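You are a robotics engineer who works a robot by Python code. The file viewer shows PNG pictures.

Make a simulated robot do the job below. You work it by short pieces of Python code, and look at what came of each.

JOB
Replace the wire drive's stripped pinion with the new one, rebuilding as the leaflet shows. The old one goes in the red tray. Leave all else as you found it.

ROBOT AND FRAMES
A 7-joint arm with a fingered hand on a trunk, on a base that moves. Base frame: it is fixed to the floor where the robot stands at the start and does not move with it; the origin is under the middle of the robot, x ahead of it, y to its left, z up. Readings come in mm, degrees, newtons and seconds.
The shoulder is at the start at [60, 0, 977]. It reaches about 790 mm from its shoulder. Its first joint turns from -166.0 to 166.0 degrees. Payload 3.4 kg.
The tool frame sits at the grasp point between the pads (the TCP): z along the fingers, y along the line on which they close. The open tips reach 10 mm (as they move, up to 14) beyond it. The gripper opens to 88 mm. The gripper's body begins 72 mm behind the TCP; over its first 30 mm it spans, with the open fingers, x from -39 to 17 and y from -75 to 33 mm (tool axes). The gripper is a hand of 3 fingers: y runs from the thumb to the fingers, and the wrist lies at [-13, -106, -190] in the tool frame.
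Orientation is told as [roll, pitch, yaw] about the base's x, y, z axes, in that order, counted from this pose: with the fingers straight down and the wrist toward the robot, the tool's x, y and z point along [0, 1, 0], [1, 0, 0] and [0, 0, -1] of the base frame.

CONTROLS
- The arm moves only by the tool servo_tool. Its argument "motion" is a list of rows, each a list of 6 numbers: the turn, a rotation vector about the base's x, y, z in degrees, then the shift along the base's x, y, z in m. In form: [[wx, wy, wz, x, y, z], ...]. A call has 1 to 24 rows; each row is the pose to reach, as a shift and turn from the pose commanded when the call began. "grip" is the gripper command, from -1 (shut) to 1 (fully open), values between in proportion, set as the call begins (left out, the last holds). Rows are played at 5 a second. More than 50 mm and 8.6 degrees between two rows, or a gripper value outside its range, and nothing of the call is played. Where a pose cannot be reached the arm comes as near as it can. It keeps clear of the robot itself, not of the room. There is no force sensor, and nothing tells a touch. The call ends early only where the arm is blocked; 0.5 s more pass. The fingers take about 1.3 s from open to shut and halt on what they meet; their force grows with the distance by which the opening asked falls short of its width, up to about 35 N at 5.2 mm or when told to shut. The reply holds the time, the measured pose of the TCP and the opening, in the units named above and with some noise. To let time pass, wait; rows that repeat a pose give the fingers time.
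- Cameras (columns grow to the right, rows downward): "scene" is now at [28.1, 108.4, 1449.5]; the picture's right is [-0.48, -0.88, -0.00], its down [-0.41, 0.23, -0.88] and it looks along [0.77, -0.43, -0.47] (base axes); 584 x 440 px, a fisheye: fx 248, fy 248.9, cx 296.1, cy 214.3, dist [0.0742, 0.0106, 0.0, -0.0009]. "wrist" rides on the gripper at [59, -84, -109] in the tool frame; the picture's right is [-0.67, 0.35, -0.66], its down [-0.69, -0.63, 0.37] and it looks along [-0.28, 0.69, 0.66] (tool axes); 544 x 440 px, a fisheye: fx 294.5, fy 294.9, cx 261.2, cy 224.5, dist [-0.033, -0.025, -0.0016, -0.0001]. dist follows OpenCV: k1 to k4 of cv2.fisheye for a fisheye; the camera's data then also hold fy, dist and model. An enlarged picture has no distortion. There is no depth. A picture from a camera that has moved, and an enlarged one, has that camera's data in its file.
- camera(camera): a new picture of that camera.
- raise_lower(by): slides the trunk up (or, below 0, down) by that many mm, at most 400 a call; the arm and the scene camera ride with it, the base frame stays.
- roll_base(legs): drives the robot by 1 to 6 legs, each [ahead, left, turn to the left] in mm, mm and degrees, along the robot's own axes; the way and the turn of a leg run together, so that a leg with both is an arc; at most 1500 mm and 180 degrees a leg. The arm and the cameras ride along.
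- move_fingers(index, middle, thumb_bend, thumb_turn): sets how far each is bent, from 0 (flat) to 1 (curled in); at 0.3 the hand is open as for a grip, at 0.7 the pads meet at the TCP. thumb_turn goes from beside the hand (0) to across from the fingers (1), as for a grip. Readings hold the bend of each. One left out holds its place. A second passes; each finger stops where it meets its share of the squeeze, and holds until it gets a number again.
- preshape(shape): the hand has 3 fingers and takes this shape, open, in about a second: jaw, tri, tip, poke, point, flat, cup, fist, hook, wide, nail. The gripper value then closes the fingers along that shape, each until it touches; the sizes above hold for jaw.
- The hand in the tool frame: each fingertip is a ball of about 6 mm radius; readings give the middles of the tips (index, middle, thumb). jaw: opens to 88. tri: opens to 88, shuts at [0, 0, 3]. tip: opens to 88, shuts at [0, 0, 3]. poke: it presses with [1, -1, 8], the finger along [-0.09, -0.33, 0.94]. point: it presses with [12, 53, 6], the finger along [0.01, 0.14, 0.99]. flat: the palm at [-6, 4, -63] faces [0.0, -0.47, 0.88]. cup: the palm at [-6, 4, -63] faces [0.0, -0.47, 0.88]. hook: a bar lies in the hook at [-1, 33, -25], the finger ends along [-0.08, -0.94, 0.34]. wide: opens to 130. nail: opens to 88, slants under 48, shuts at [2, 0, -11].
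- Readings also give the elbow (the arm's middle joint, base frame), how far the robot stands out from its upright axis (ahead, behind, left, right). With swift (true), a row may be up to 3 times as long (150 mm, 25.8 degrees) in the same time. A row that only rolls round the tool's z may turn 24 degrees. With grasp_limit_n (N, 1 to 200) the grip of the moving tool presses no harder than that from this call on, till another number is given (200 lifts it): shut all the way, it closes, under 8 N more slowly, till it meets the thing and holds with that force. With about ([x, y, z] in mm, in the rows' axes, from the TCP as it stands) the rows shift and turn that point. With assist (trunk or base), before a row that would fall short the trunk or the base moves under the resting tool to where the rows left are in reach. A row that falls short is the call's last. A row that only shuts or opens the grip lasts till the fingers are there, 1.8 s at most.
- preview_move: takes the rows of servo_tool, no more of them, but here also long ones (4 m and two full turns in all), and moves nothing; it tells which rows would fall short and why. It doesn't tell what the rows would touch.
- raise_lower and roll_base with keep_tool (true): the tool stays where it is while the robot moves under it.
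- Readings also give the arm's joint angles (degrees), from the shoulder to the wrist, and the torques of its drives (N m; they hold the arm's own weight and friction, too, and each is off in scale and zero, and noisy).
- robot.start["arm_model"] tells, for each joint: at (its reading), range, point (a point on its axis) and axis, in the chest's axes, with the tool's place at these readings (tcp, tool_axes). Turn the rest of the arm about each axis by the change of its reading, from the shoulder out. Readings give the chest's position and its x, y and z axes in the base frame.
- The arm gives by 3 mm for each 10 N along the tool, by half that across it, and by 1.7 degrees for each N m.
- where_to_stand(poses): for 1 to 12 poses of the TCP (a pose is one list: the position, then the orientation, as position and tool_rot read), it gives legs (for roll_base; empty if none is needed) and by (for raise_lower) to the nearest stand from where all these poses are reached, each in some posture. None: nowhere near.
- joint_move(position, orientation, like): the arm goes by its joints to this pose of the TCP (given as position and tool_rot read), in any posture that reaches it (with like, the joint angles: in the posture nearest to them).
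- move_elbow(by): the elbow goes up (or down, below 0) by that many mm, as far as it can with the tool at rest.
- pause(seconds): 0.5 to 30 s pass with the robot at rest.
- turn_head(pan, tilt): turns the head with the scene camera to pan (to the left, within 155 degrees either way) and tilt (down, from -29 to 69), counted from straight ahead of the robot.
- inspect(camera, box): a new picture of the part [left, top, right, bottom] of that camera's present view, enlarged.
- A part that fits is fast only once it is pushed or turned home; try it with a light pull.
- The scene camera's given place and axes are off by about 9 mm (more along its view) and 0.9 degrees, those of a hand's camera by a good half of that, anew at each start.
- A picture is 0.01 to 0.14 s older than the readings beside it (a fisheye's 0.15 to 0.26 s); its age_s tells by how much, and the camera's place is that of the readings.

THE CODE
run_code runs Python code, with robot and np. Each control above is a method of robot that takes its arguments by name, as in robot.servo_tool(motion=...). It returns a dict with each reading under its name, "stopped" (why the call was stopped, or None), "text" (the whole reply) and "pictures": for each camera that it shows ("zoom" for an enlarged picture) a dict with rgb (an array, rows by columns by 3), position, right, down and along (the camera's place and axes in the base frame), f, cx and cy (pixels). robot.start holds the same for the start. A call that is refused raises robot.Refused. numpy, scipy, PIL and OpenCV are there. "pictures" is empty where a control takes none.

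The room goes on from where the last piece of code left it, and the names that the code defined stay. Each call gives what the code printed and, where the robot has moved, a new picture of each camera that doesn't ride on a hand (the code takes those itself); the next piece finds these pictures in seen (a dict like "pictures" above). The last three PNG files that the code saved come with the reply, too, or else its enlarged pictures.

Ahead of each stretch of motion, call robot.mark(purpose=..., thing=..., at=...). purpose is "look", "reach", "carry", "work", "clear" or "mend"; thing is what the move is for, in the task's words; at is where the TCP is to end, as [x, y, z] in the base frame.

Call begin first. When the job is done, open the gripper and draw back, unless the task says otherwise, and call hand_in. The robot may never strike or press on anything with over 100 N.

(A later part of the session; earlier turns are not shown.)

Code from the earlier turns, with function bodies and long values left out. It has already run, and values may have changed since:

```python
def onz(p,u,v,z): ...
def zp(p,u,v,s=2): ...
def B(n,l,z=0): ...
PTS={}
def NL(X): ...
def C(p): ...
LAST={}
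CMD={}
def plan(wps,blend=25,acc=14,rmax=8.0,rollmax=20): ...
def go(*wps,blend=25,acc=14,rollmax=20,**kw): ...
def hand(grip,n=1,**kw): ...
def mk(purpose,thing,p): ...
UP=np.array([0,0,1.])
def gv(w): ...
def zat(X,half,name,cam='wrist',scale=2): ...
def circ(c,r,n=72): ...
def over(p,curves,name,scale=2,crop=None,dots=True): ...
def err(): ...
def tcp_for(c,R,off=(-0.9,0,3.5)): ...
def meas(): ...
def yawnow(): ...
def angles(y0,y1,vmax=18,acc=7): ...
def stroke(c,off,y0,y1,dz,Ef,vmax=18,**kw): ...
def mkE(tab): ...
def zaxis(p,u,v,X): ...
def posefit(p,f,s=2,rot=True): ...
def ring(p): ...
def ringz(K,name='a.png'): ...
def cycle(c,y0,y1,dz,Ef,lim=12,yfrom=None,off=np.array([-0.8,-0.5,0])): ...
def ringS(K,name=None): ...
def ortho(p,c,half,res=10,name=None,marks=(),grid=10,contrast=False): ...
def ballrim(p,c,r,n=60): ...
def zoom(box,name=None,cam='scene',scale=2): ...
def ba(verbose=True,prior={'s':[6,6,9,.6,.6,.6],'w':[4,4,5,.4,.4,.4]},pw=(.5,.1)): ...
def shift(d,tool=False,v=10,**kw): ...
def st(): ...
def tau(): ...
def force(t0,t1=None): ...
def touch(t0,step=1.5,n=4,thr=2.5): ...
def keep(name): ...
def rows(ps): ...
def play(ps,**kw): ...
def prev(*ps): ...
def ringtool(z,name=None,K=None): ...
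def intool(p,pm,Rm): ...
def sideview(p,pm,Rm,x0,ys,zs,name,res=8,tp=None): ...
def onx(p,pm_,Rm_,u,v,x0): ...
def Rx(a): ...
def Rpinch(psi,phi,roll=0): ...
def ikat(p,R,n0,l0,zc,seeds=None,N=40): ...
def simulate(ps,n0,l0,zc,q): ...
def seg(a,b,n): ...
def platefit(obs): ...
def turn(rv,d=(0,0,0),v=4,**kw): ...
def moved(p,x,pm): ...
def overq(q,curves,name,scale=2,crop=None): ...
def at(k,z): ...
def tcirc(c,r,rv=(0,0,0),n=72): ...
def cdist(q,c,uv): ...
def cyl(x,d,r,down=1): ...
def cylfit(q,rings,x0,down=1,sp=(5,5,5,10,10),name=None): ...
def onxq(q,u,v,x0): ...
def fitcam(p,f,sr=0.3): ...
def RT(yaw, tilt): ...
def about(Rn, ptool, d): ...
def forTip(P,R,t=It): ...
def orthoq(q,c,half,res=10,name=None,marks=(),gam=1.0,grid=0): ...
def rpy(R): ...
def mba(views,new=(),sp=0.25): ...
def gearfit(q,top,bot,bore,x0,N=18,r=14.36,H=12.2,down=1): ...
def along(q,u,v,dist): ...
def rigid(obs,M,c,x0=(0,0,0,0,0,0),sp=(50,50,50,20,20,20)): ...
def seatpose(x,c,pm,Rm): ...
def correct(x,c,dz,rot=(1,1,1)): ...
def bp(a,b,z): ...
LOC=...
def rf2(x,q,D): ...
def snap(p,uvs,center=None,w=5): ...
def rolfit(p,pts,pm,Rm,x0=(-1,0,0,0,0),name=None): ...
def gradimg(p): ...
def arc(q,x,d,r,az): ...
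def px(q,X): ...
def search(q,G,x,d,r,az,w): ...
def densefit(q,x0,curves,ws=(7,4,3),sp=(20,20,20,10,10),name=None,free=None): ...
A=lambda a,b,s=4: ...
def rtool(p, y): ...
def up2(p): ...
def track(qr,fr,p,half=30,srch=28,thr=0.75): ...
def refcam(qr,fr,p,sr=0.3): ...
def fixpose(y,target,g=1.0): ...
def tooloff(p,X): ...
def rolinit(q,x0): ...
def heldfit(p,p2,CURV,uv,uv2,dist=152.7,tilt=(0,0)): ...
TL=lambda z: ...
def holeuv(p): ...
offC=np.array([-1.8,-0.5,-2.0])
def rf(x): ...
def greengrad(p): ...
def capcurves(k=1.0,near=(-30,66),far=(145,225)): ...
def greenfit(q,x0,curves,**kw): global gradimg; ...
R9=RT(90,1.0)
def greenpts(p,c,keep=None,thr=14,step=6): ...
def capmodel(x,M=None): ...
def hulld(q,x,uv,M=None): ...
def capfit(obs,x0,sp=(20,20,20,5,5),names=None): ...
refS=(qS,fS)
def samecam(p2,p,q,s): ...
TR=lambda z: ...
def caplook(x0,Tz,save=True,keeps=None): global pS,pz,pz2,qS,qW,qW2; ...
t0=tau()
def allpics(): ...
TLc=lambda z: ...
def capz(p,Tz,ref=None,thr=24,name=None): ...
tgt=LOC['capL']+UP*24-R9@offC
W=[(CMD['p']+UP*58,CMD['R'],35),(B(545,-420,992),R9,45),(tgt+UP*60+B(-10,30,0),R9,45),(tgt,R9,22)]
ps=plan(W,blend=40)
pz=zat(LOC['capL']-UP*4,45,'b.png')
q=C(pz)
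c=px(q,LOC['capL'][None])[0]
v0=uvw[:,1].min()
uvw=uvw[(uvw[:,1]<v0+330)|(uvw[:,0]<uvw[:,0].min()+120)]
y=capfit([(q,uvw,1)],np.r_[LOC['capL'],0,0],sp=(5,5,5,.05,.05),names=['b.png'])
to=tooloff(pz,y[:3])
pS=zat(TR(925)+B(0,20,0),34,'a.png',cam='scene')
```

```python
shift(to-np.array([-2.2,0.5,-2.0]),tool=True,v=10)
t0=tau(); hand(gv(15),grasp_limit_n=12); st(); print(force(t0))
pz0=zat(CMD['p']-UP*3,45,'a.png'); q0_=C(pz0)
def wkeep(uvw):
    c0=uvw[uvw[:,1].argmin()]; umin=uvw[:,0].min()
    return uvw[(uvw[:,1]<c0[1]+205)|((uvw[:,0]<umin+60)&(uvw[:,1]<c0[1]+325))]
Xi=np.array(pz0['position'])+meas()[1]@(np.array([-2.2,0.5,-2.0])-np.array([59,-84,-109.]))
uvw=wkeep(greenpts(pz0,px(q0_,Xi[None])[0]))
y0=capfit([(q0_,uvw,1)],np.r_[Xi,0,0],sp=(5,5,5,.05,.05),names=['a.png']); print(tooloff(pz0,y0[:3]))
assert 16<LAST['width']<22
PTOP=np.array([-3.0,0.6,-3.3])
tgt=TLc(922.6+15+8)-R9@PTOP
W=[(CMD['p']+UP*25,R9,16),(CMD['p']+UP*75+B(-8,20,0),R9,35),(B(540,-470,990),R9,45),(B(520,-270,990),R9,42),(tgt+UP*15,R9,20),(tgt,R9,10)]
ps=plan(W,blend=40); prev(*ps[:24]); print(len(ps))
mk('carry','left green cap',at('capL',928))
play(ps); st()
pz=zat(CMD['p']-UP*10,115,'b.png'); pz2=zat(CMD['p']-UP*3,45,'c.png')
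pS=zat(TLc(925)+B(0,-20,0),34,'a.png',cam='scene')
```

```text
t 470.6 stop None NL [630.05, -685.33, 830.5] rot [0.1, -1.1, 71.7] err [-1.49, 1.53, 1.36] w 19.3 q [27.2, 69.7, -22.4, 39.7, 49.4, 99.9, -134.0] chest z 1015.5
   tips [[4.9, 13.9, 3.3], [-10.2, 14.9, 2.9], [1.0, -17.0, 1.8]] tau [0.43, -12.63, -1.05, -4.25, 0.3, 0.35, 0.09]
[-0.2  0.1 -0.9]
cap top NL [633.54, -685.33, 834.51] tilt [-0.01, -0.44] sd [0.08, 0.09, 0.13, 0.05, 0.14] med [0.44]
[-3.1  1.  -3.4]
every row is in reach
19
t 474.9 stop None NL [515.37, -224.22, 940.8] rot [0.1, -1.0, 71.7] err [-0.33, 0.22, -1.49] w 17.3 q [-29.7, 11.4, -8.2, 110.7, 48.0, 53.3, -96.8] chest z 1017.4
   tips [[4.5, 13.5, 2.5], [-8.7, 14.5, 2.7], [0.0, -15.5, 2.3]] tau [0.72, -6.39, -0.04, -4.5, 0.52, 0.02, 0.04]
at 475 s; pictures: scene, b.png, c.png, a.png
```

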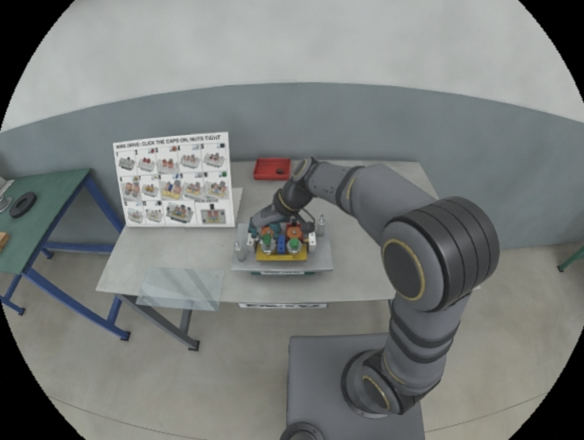

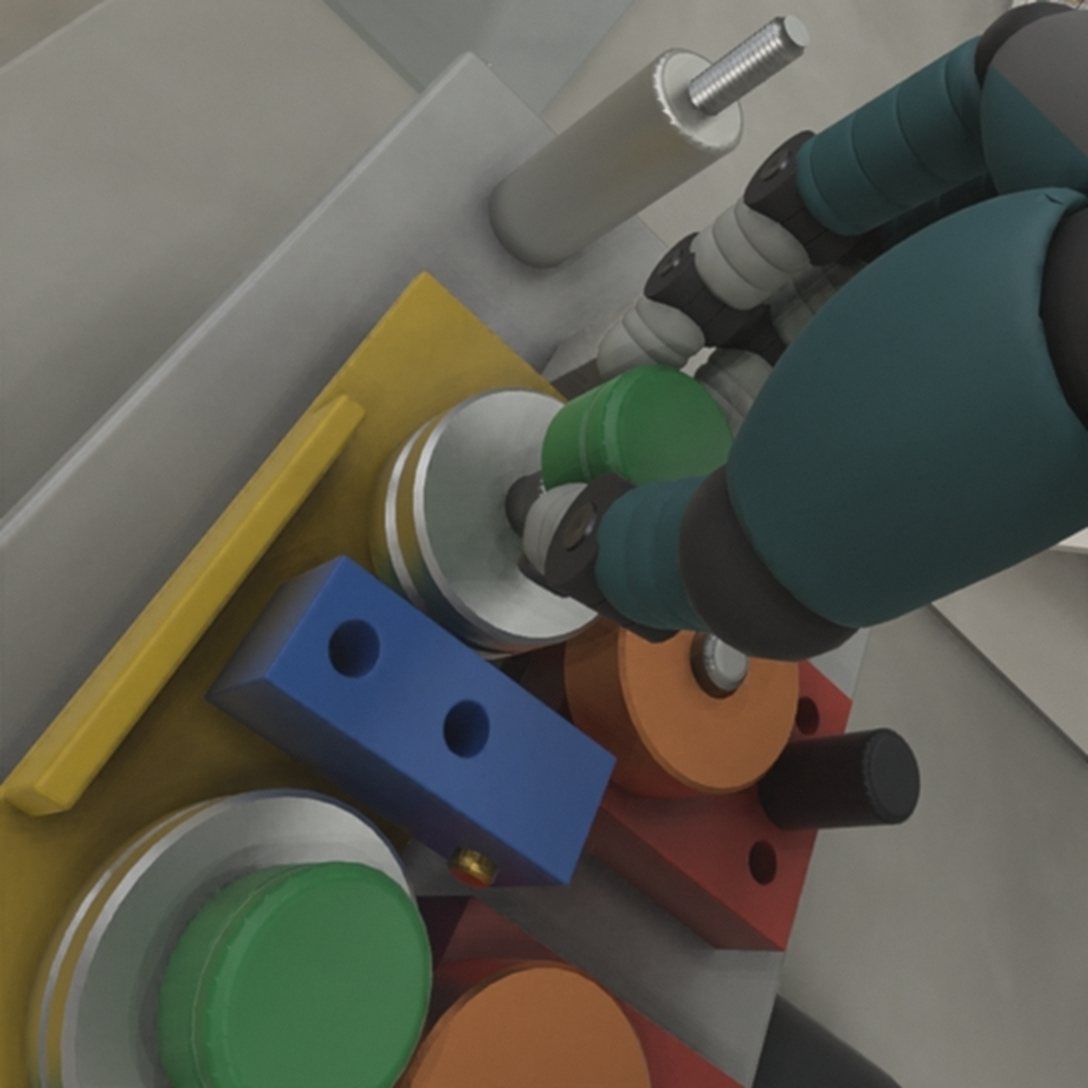

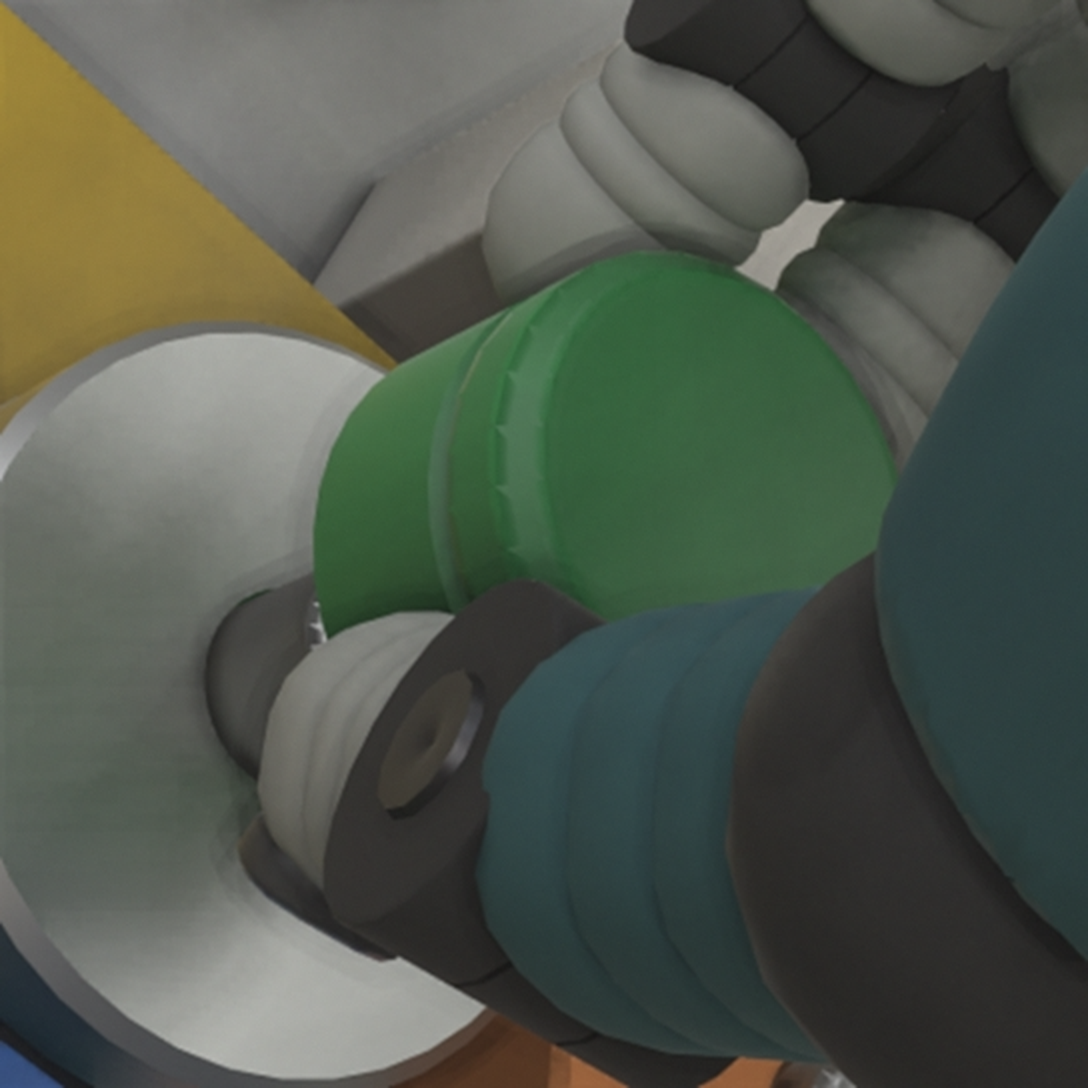

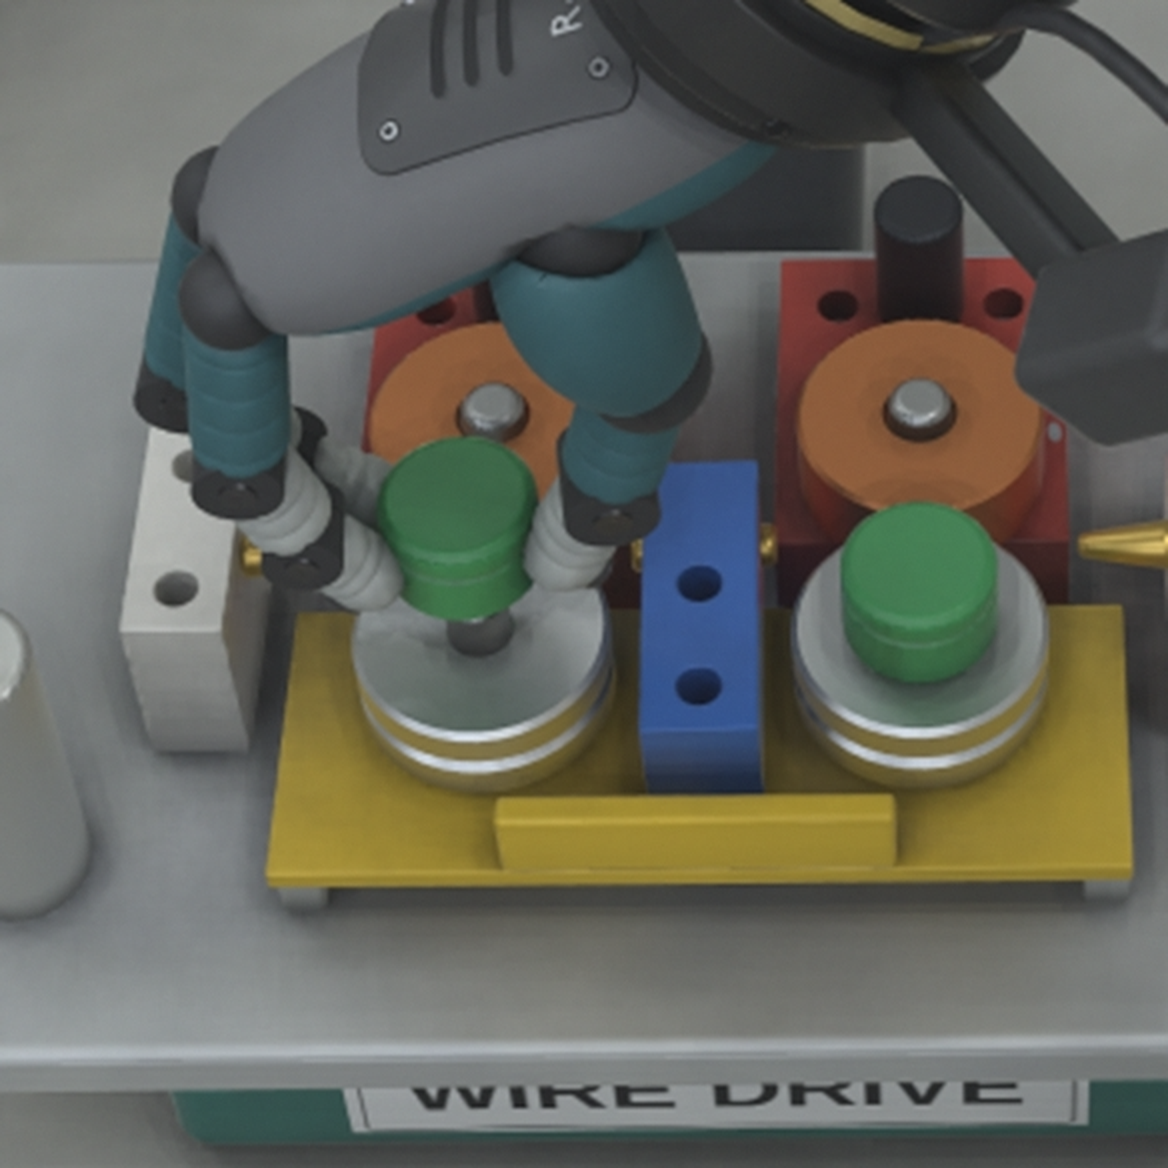

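```python
for k,uv in (('b1',(506,684)),('b2',(507,580))): PTS[k]=onz(*zp(refS[0],*uv),917); print(k,NL(PTS[k]))
PTS['rLR']=B(595.8,-237.1,896.8)
fW={'b1':(354,647),'b2':(466,728),'pL':(727,660),'rLL':(808,714),'rLR':(763,862),'s1':(795,33),'yFL':(425,272),'lipTBL':(364,412)}
fS={'wL1':(175,587),'pL':(493,403),'pR':(919,399),'rRL':(837,305),'rRR':(1003,303),'b1':(699,686),'b2':(700,583),'yFL':(267,878),'yFR':(1133,867),'yBL':(295,613),'yBR':(1122,605)}
qW,sW=fitcam(pz,fW); print(sW.x.round(2),sW.fun.round(1))
qS,s=fitcam(pS,fS); print(s.x.round(2),s.fun.round(1))
refSR=refS; refW=(qW,fW); refS=(qS,fS); qW2=samecam(pz2,pz,qW,sW)
yr=densefit(qW,np.r_[at('capL',912.7),0,0],[(0,19.02,A(-60,90)),(1.03,20,A(-30,50))],ws=(7,4,3),sp=(5,5,.05,.02,.02))
yr2=densefit(qS,np.r_[at('capL',912.7),0,0],[(0,19.02,A(-90,90)),(1.03,20,A(-50,50))],ws=(5,3),sp=(5,5,.05,.02,.02))
uvw=wkeep(greenpts(pz2,(700,450))); uvs=greenpts(pS,(458,500),step=3); v0=uvs[:,1].min(); uvs=uvs[(uvs[:,1]<v0+65)|(uvs[:,1]>v0+160)]
y=capfit([(qW2,uvw,1),(qS,uvs,1.5)],np.r_[at('capL',945),0,0],names=['c.png','a.png']); print(NL(y[:3]-at('capL',0)))
```

```text
b1 [ 505.3 -258.2  917. ]
b2 [ 524.4 -257.5  917. ]
[-0.5 -0.6  1.4 -0.2  0.4 -0.4] [-0.1  0.5  0.3  0.3 -1.4 -0.2 -0.9  1.5  0.1  0.9 -1.6 -1.  -0.1 -1.   3.2 -0.9 -0.8  1.2 -1.2 -0.2 -0.2  0.5]
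[ 0.9  0.1 -1.4 -0.2  0.  -0.3] [ 0.4  0.8  1.7  1.8  1.   0.7  0.4 -0.5  0.4 -0.5 -0.   0.3 -0.1 -0.1 -1.7 -0.6 -0.5 -0.7 -0.8 -0.2 -0.8 -1.1 -0.8  0.1 -0.9  0.3  0.  -0.5]
top NL [518.78, -223.36, 912.71] tilt [-0.0, 0.0] free [] sd [0.04, 0.04, 0.05, 0.02, 0.02] rms 0.42
top NL [519.12, -223.5, 912.7] tilt [0.0, 0.0] free [] sd [0.04, 0.03, 0.05, 0.02, 0.02] rms 0.66
cap top NL [518.73, -222.76, 947.71] tilt [-2.57, 0.76] sd [0.04, 0.03, 0.06, 0.27, 0.17] med [0.71, 1.13]
[  0.    1.3 947.7]
at 475 s; pictures: c.png, a.png
```

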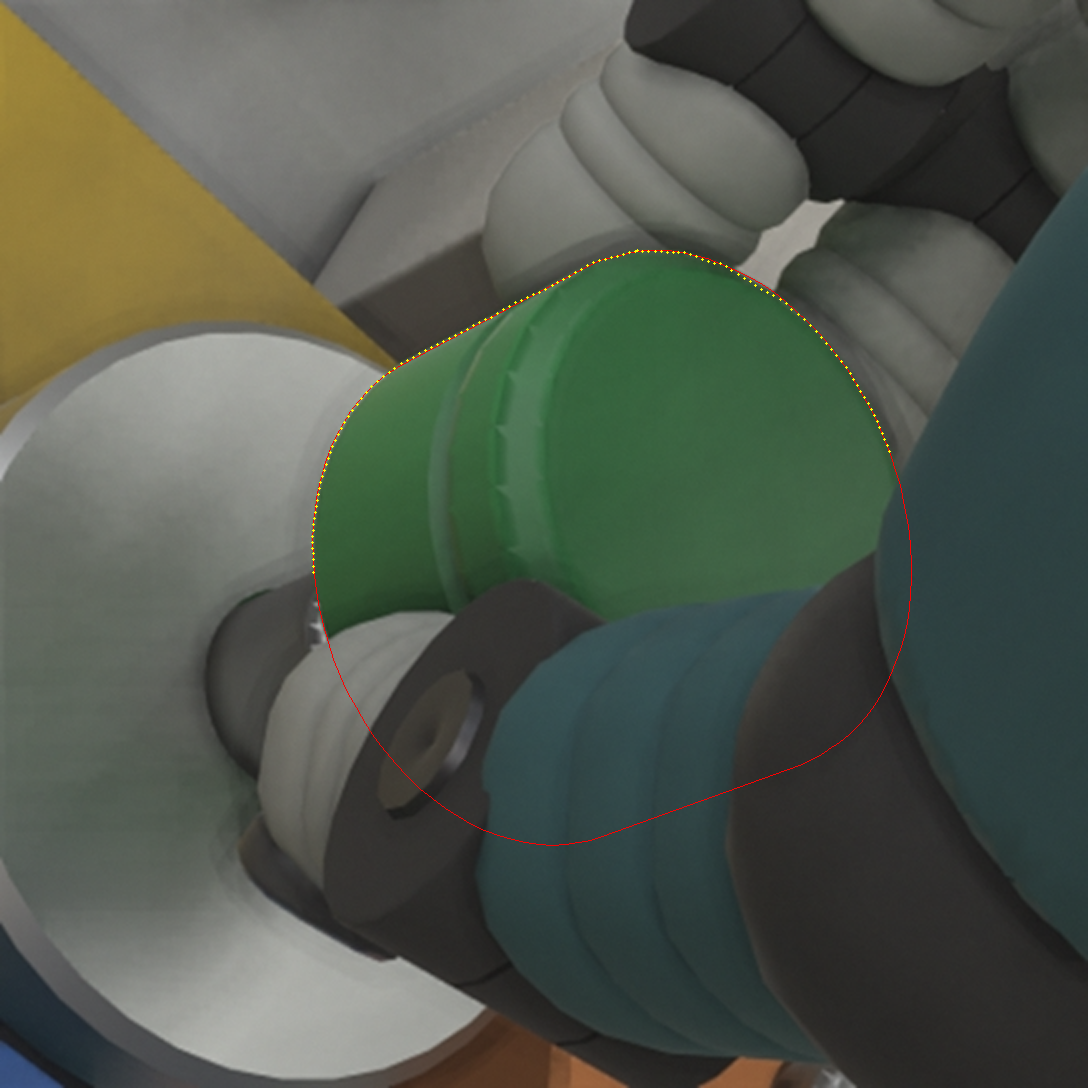

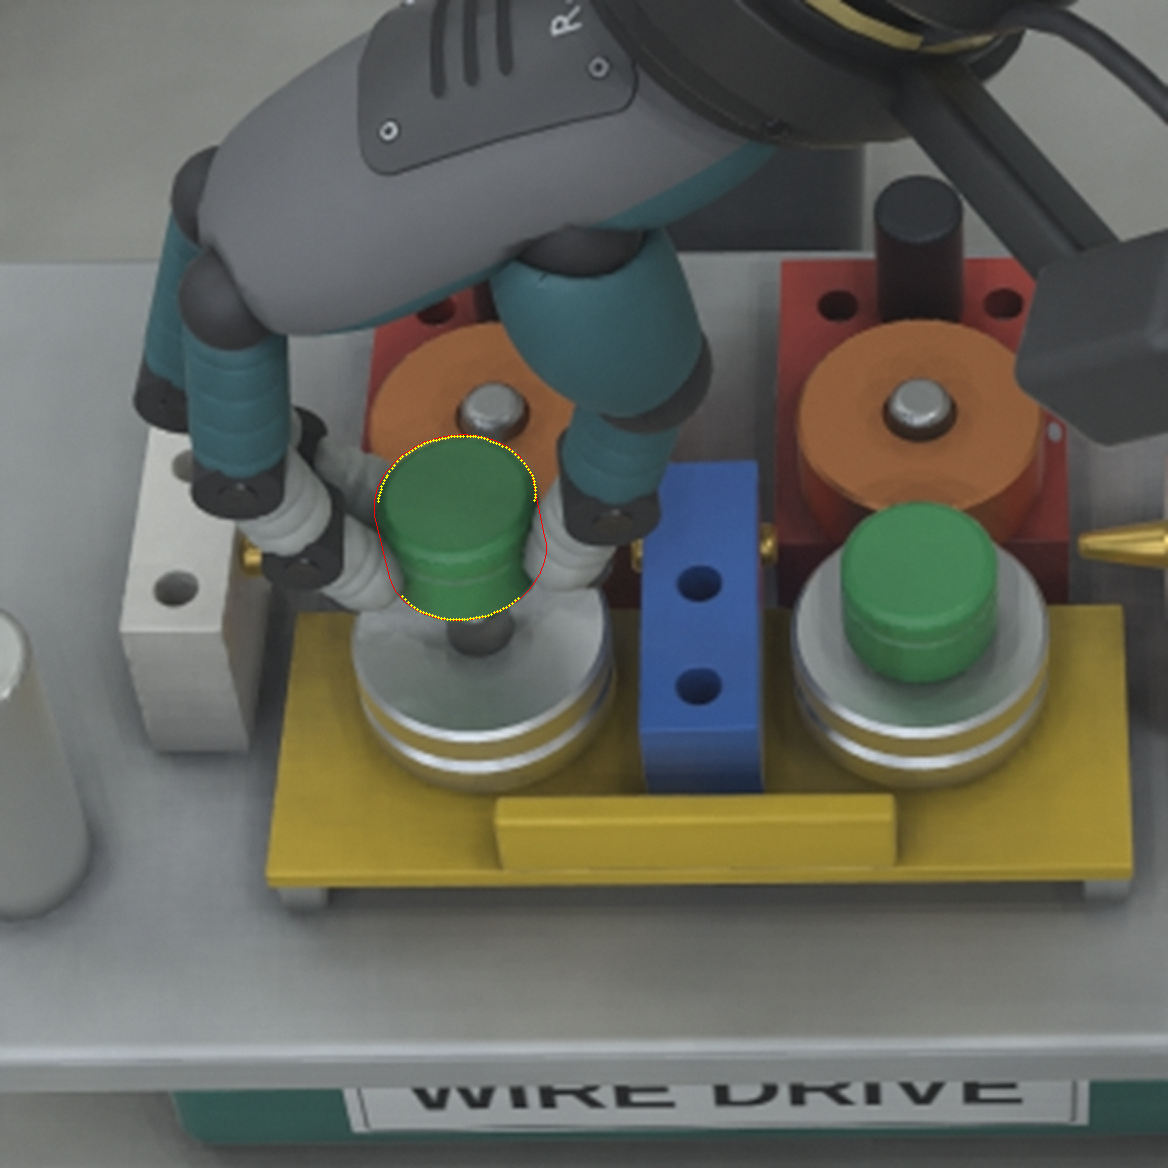

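```python
TLc=lambda z:B(518.8,-223.65,z)
p_,R_=fixpose(y,TLc(939.8),g=0.8)
go((p_,R_,5)); st()
y=caplook(np.r_[TLc(940),0,0],TLc)
```

```text
t 475.8 stop None NL [516.51, -224.47, 932.7] rot [-0.6, -2.9, 71.7] err [0.7, 0.74, -1.63] w 17.3 q [-28.4, 12.0, -7.9, 112.5, 51.6, 52.2, -101.5] chest z 1017.4
   tips [[4.5, 13.5, 2.5], [-8.7, 14.5, 2.7], [0.0, -15.5, 2.3]] tau [0.71, -6.28, 0.03, -4.34, 0.5, 0.07, 0.04]
cam [-0.13, 1.43, 1.49, -0.14, 0.57, -0.24] ['b1', 'b2', 'rLL', 'rLR', 'yFL', 'lipTBL'] rms 0.94
cam [0.9, 0.1, -1.37, -0.16, 0.02, -0.23] ['wL1', 'pL', 'pR', 'rRL', 'b1', 'b2', 'yFL', 'yFR', 'yBL', 'yBR'] rms 0.96
cap top NL [519.57, -224.15, 938.77] tilt [-0.31, 0.01] sd [0.04, 0.03, 0.05, 0.26, 0.17] med [0.64, 0.87]
off [  0.8  -0.5 938.8]
at 476 s; pictures: scene, b.png, c.png, a.png
```

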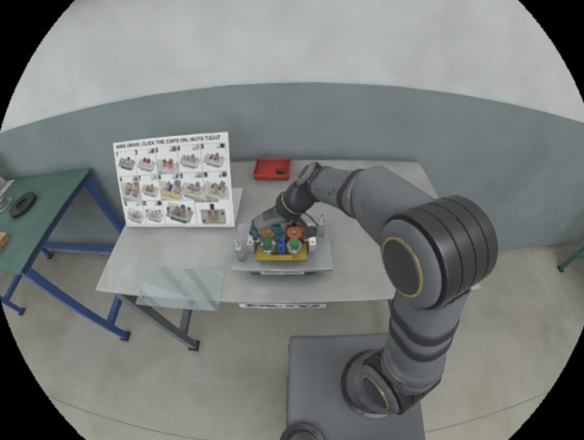

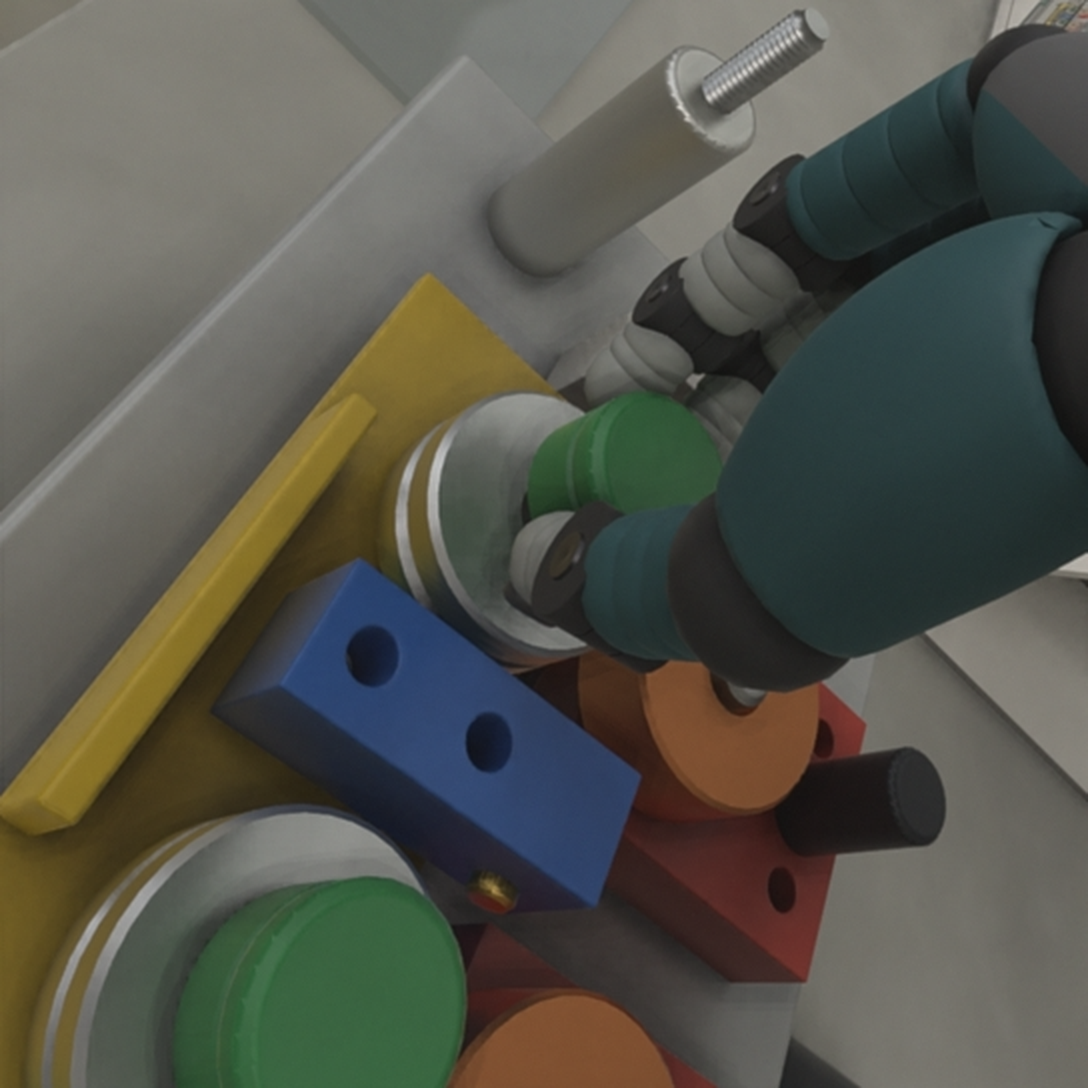

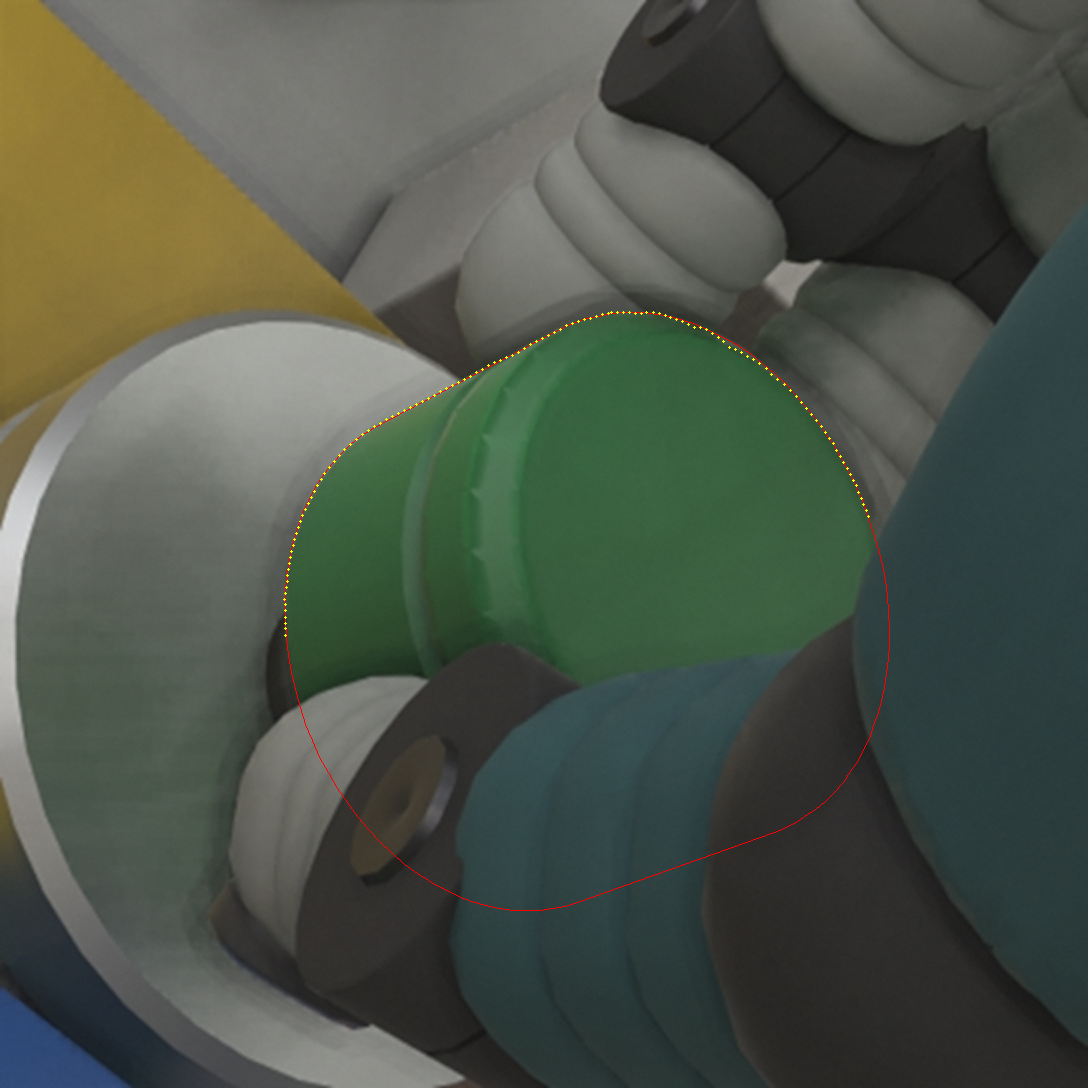

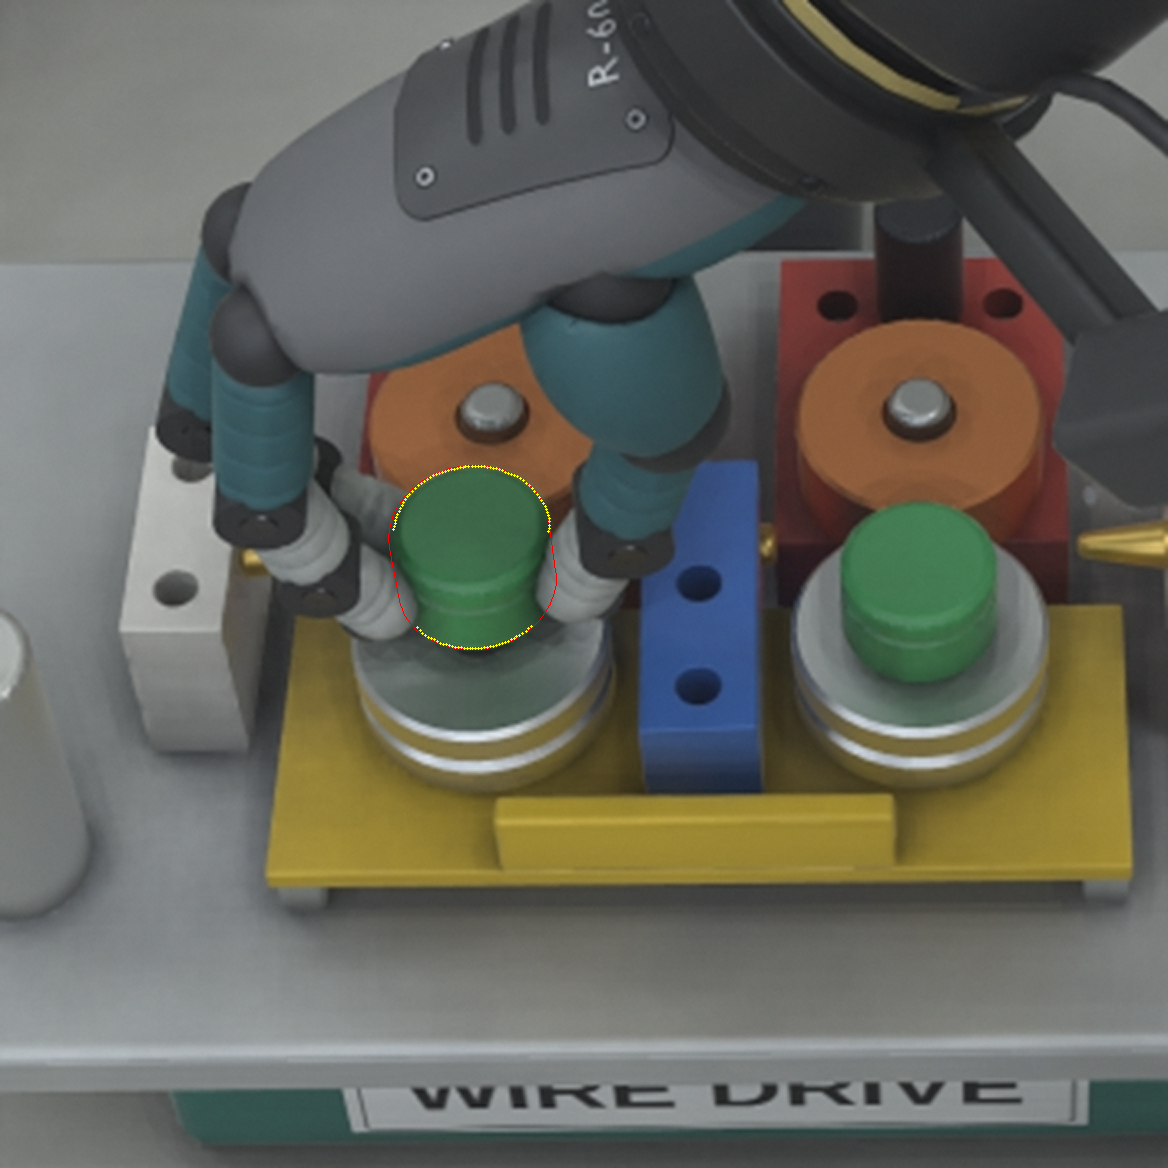

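```python
t0=tau()
mk('work','left green cap',at('capL',925))
p_,R_=fixpose(y,TLc(938.2),g=0.7)
play([(p_,R_),(p_-UP*2,R_),(p_-UP*4.2,R_)]); F=force(t0); print(F,NL(LAST['position']),NL(err()))
assert F[2]<3.5
shift((0,0,-8),v=2); F=force(t0); print(F,NL(LAST['position']),NL(err()))
pS=zat(TLc(925)+B(0,-20,0),34,'a.png',cam='scene'); z_=capz(pS,TLc)
if z_<931.5:
    touch(t0,step=1.7,n=2,thr=14)
    pS=zat(TLc(925)+B(0,-20,0),34,'a.png',cam='scene'); z_=capz(pS,TLc); capz(pS,TR)
print(CMD['p'][2])
```

```text
[-0.  -0.3  0.2] [ 516.4 -223.7  928.3] [ 1.4  1.1 -1.3]
[ 1.  -0.1  8.2] [ 515.1 -224.5  924.7] [0.  0.2 3.1]
cam [0.8, 0.25, -1.01, -0.17, 0.06, -0.21] ['wL1', 'pL', 'pR', 'rRL', 'b1', 'b2', 'yFL', 'yFR', 'yBR'] rms 0.59
cap top z 930.04  dl -0.07 rms 1.02
   z 924.5 NL [ 515.  -224.8] err [-0.  -0.1  4.6] F [ 1.3  0.5 11.4] 19.3
   z 924.4 NL [ 514.9 -224.7] err [-0.1  0.   6.2] F [ 0.8 -1.5 15.8] 19.4
cam [0.8, 0.15, -1.25, -0.16, 0.08, -0.18] ['wL1', 'pR', 'rRL', 'b1', 'b2', 'yFL', 'yFR', 'yBR'] rms 0.34
cap top z 929.97  dl -0.15 rms 1.04
cam [0.8, 0.15, -1.25, -0.16, 0.08, -0.18] ['wL1', 'pR', 'rRL', 'b1', 'b2', 'yFL', 'yFR', 'yBR'] rms 0.34
cap top z 929.69  dl 0.10 rms 0.26
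918.1588796964134
at 479 s; pictures: scene, a.png
```

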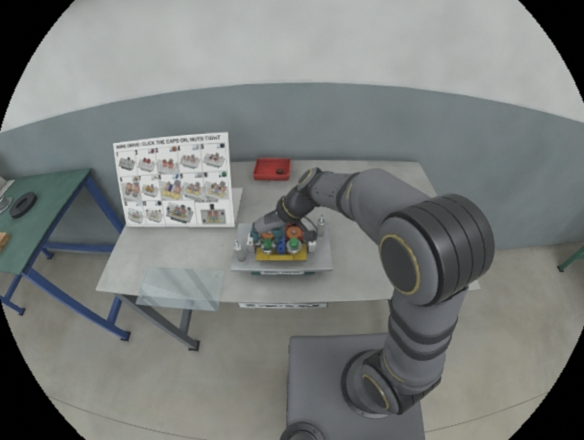

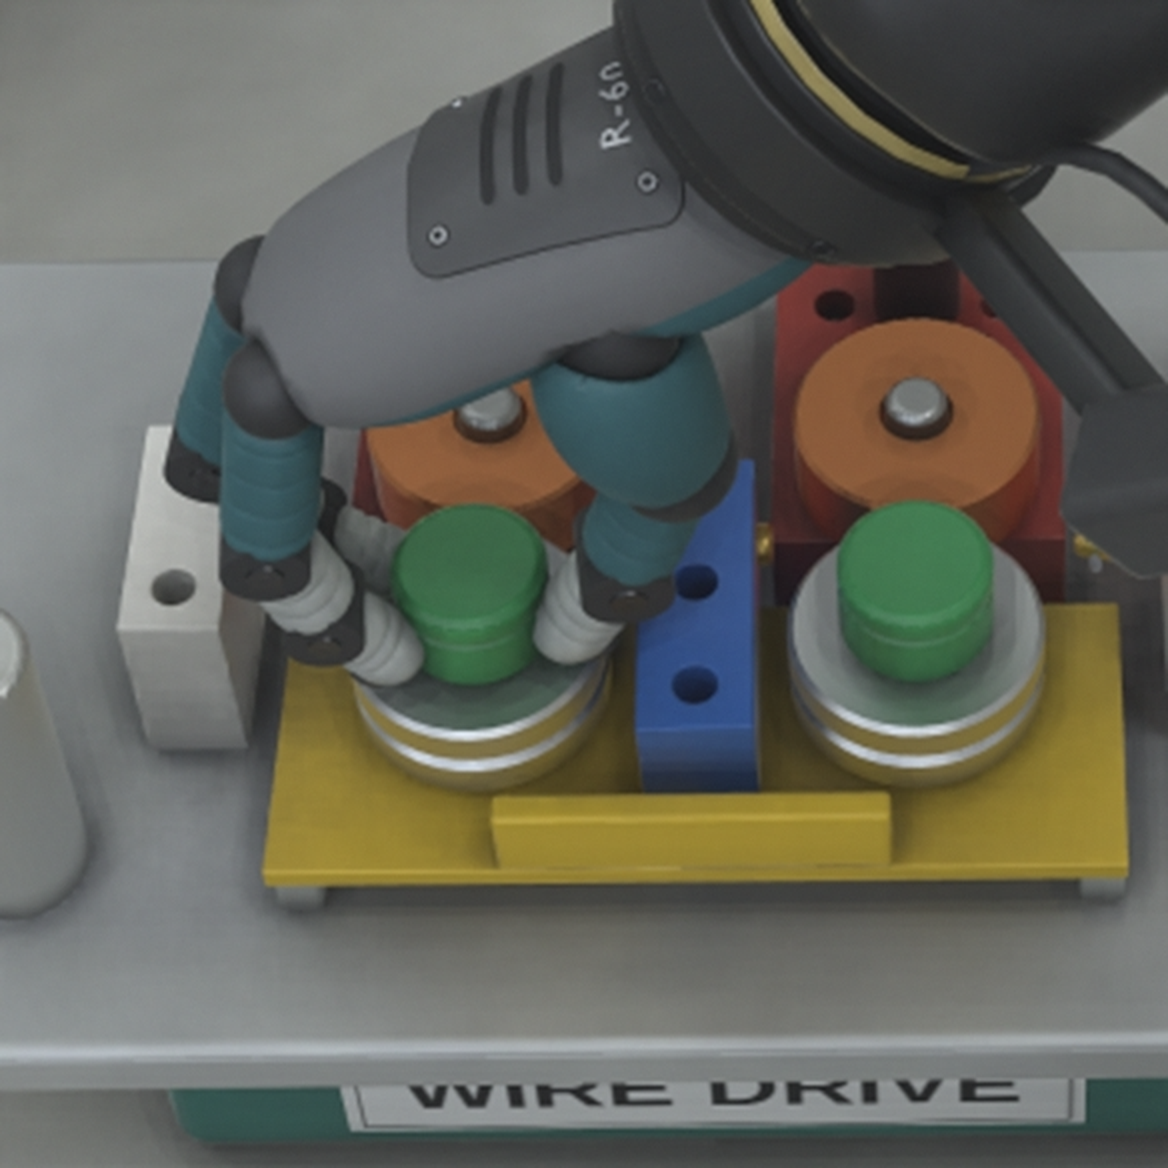

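```python
shift((0,0,6.0),v=4); print(force(t0),NL(LAST['position']),LAST['width'])
hand(gv(15),n=2,grasp_limit_n=1.2); print(force(t0),NL(LAST['position']),LAST['width'])
shift((0,0,5),v=1.5); print(force(t0),NL(LAST['position']),LAST['width']); st()
pS=zat(TLc(925)+B(0,-20,0),34,'a.png',cam='scene'); capz(pS,TLc); capz(pS,TR)
pz2=zat(CMD['p']-UP*3,45,'c.png')
```

```text
[1.9 0.4 2.5] [ 514.9 -224.3  924.9] 18.8
[1.2 1.6 2.5] [ 514.6 -224.2  925.1] 17.7
[ 2.   2.7 -2.3] [ 514.8 -224.1  927.9] 17.6
t 482.8 stop None NL [514.8, -224.09, 927.9] rot [-0.5, -3.2, 71.8] err [-0.23, 0.61, -1.26] w 17.6 q [-27.9, 12.1, -7.4, 113.5, 52.8, 51.6, -103.1] chest z 1016.9
   tips [[5.2, 14.8, 2.5], [-10.2, 15.0, 3.8], [0.3, -17.1, 3.4]] tau [0.91, -7.2, -0.29, -4.06, 0.23, 0.45, 0.07]
cam [0.61, 0.15, -1.04, -0.14, 0.01, -0.2] ['wL1', 'pL', 'pR', 'rRL', 'b1', 'b2', 'yFL', 'yFR', 'yBR'] rms 0.32
cap top z 931.90  dl -0.13 rms 1.00
cam [0.61, 0.15, -1.04, -0.14, 0.01, -0.2] ['wL1', 'pL', 'pR', 'rRL', 'b1', 'b2', 'yFL', 'yFR', 'yBR'] rms 0.32
cap top z 929.55  dl 0.11 rms 0.25
at 483 s; pictures: scene, a.png, c.png
```

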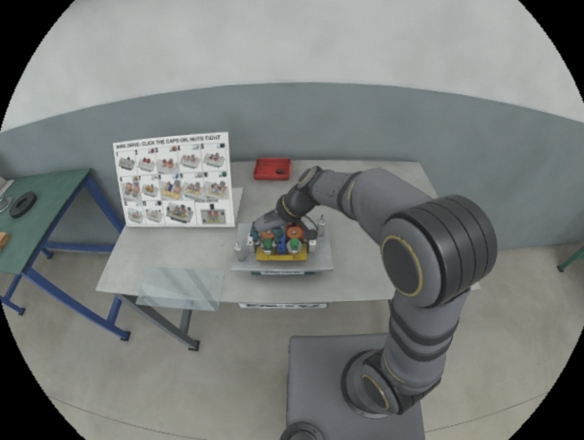

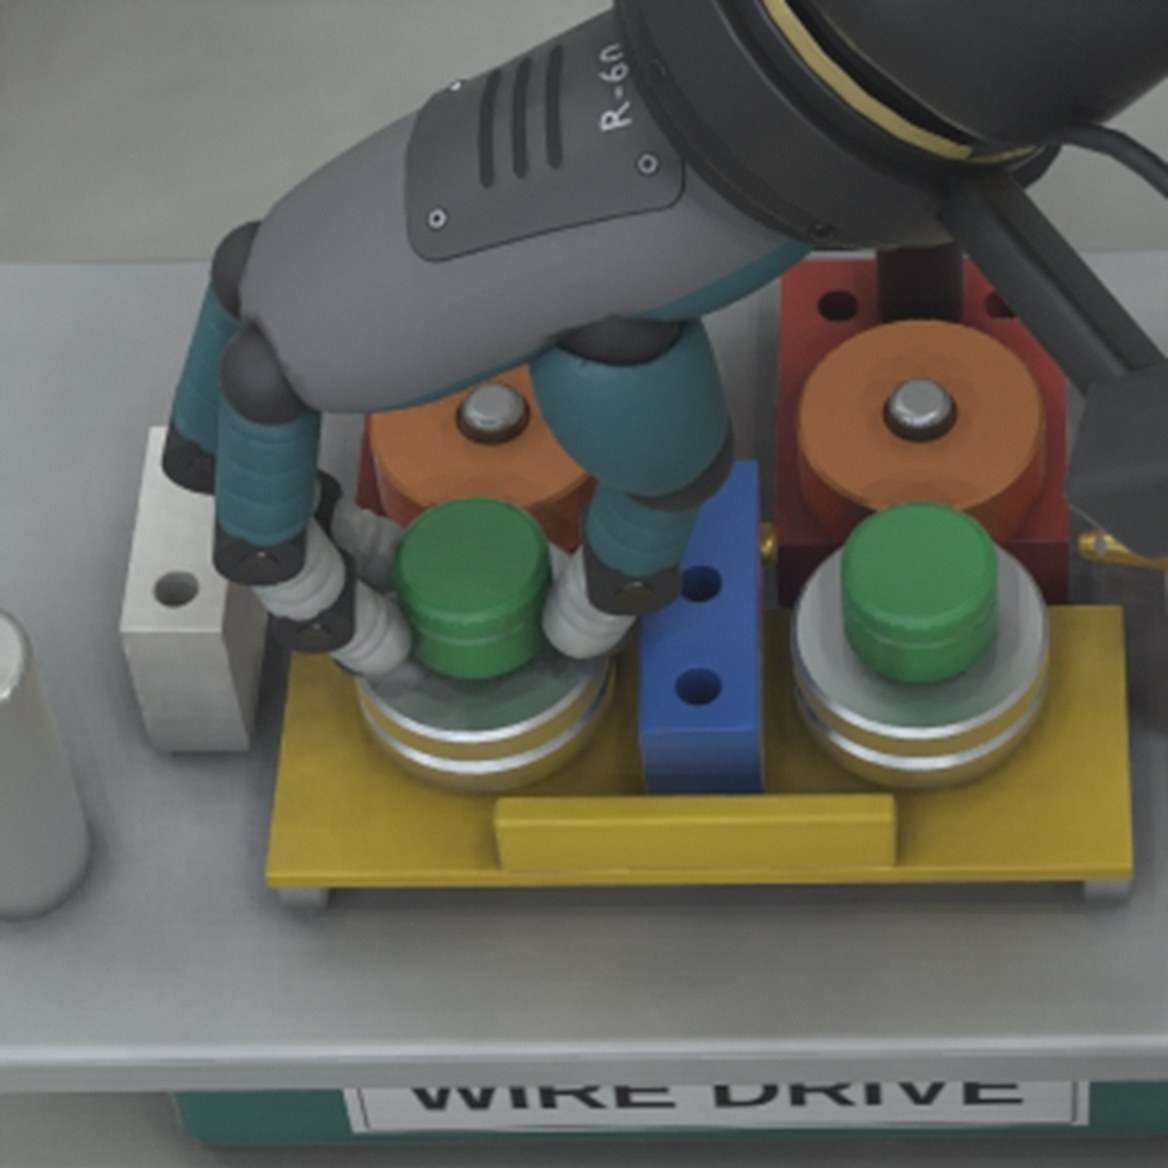

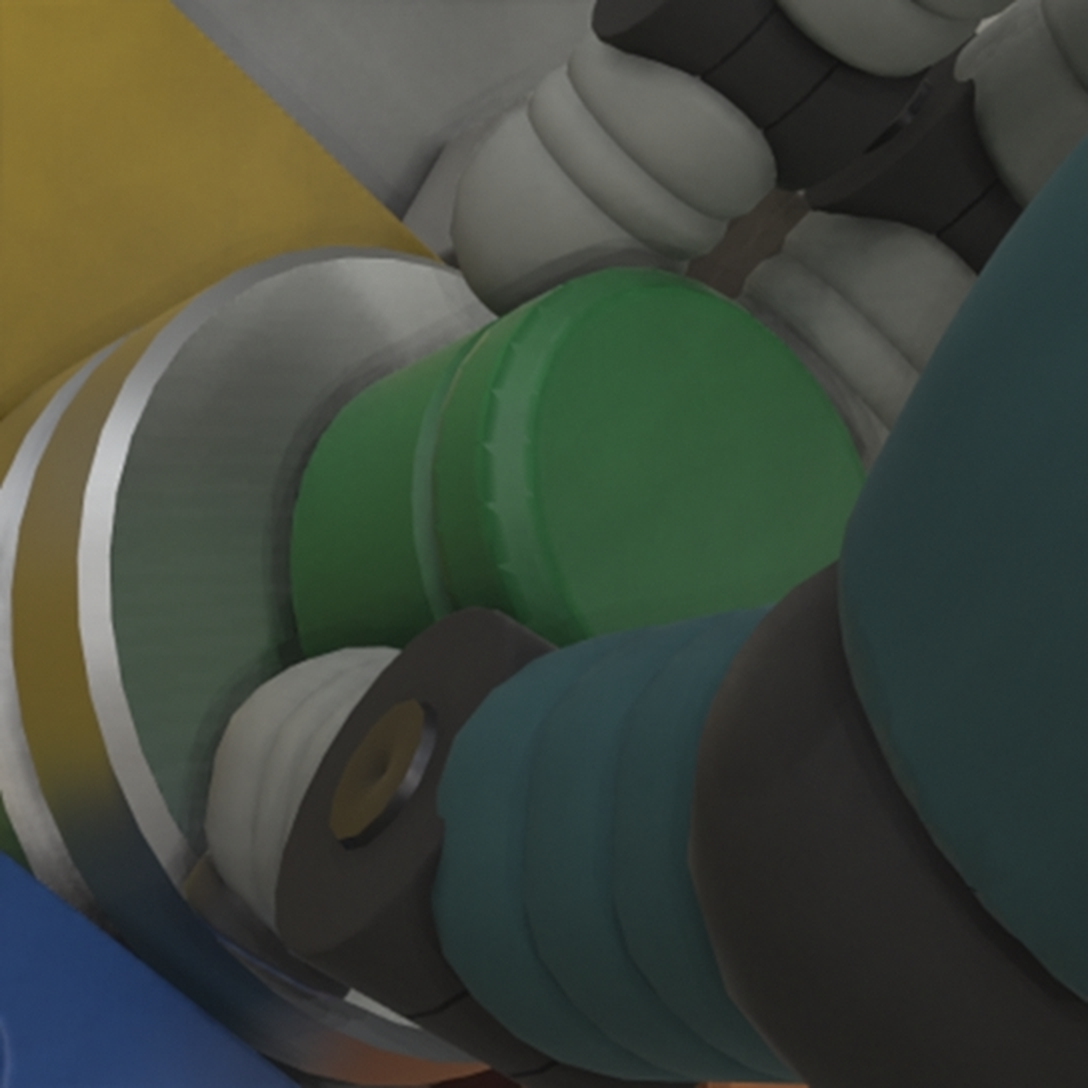

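```python
mk('mend','left green cap',CMD['p']+UP*8)
hand(gv(14),n=2,grasp_limit_n=14); print(force(t0),LAST['width'])
shift((0.2,0.4,8.2),v=3); print(force(t0)); st()
y=caplook(np.r_[TLc(940),0,0],TLc)
```

```text
[0.7 1.4 0.3] 19.5
[ 0.7  0.8 -1. ]
t 484.9 stop None NL [513.5, -224.31, 936.8] rot [-0.5, -3.2, 71.8] err [-1.73, -0.01, -0.56] w 18.5 q [-28.0, 11.2, -7.5, 112.9, 51.8, 52.5, -101.5] chest z 1016.9
   tips [[4.8, 12.0, 3.1], [-9.1, 14.4, 2.7], [-0.2, -14.4, 1.5]] tau [0.53, -6.83, 0.05, -4.43, 0.36, 0.18, 0.1]
cam [0.76, 1.38, -0.39, -0.08, 0.31, -0.21] ['b1', 'b2', 'rLL', 'rLR', 's1', 'yFL', 'lipTBL'] rms 0.93
cam [0.74, 0.06, -1.19, -0.22, 0.04, -0.26] ['wL1', 'pL', 'pR', 'rRL', 'rRR', 'b1', 'b2', 'yFL', 'yFR', 'yBL', 'yBR'] rms 1.50
cap top NL [518.49, -223.67, 942.13] tilt [-0.72, -1.28] sd [0.04, 0.04, 0.06, 0.28, 0.18] med [0.82, 0.95]
off [ -0.3  -0.  942.1]
at 485 s; pictures: scene, b.png, c.png, a.png
```

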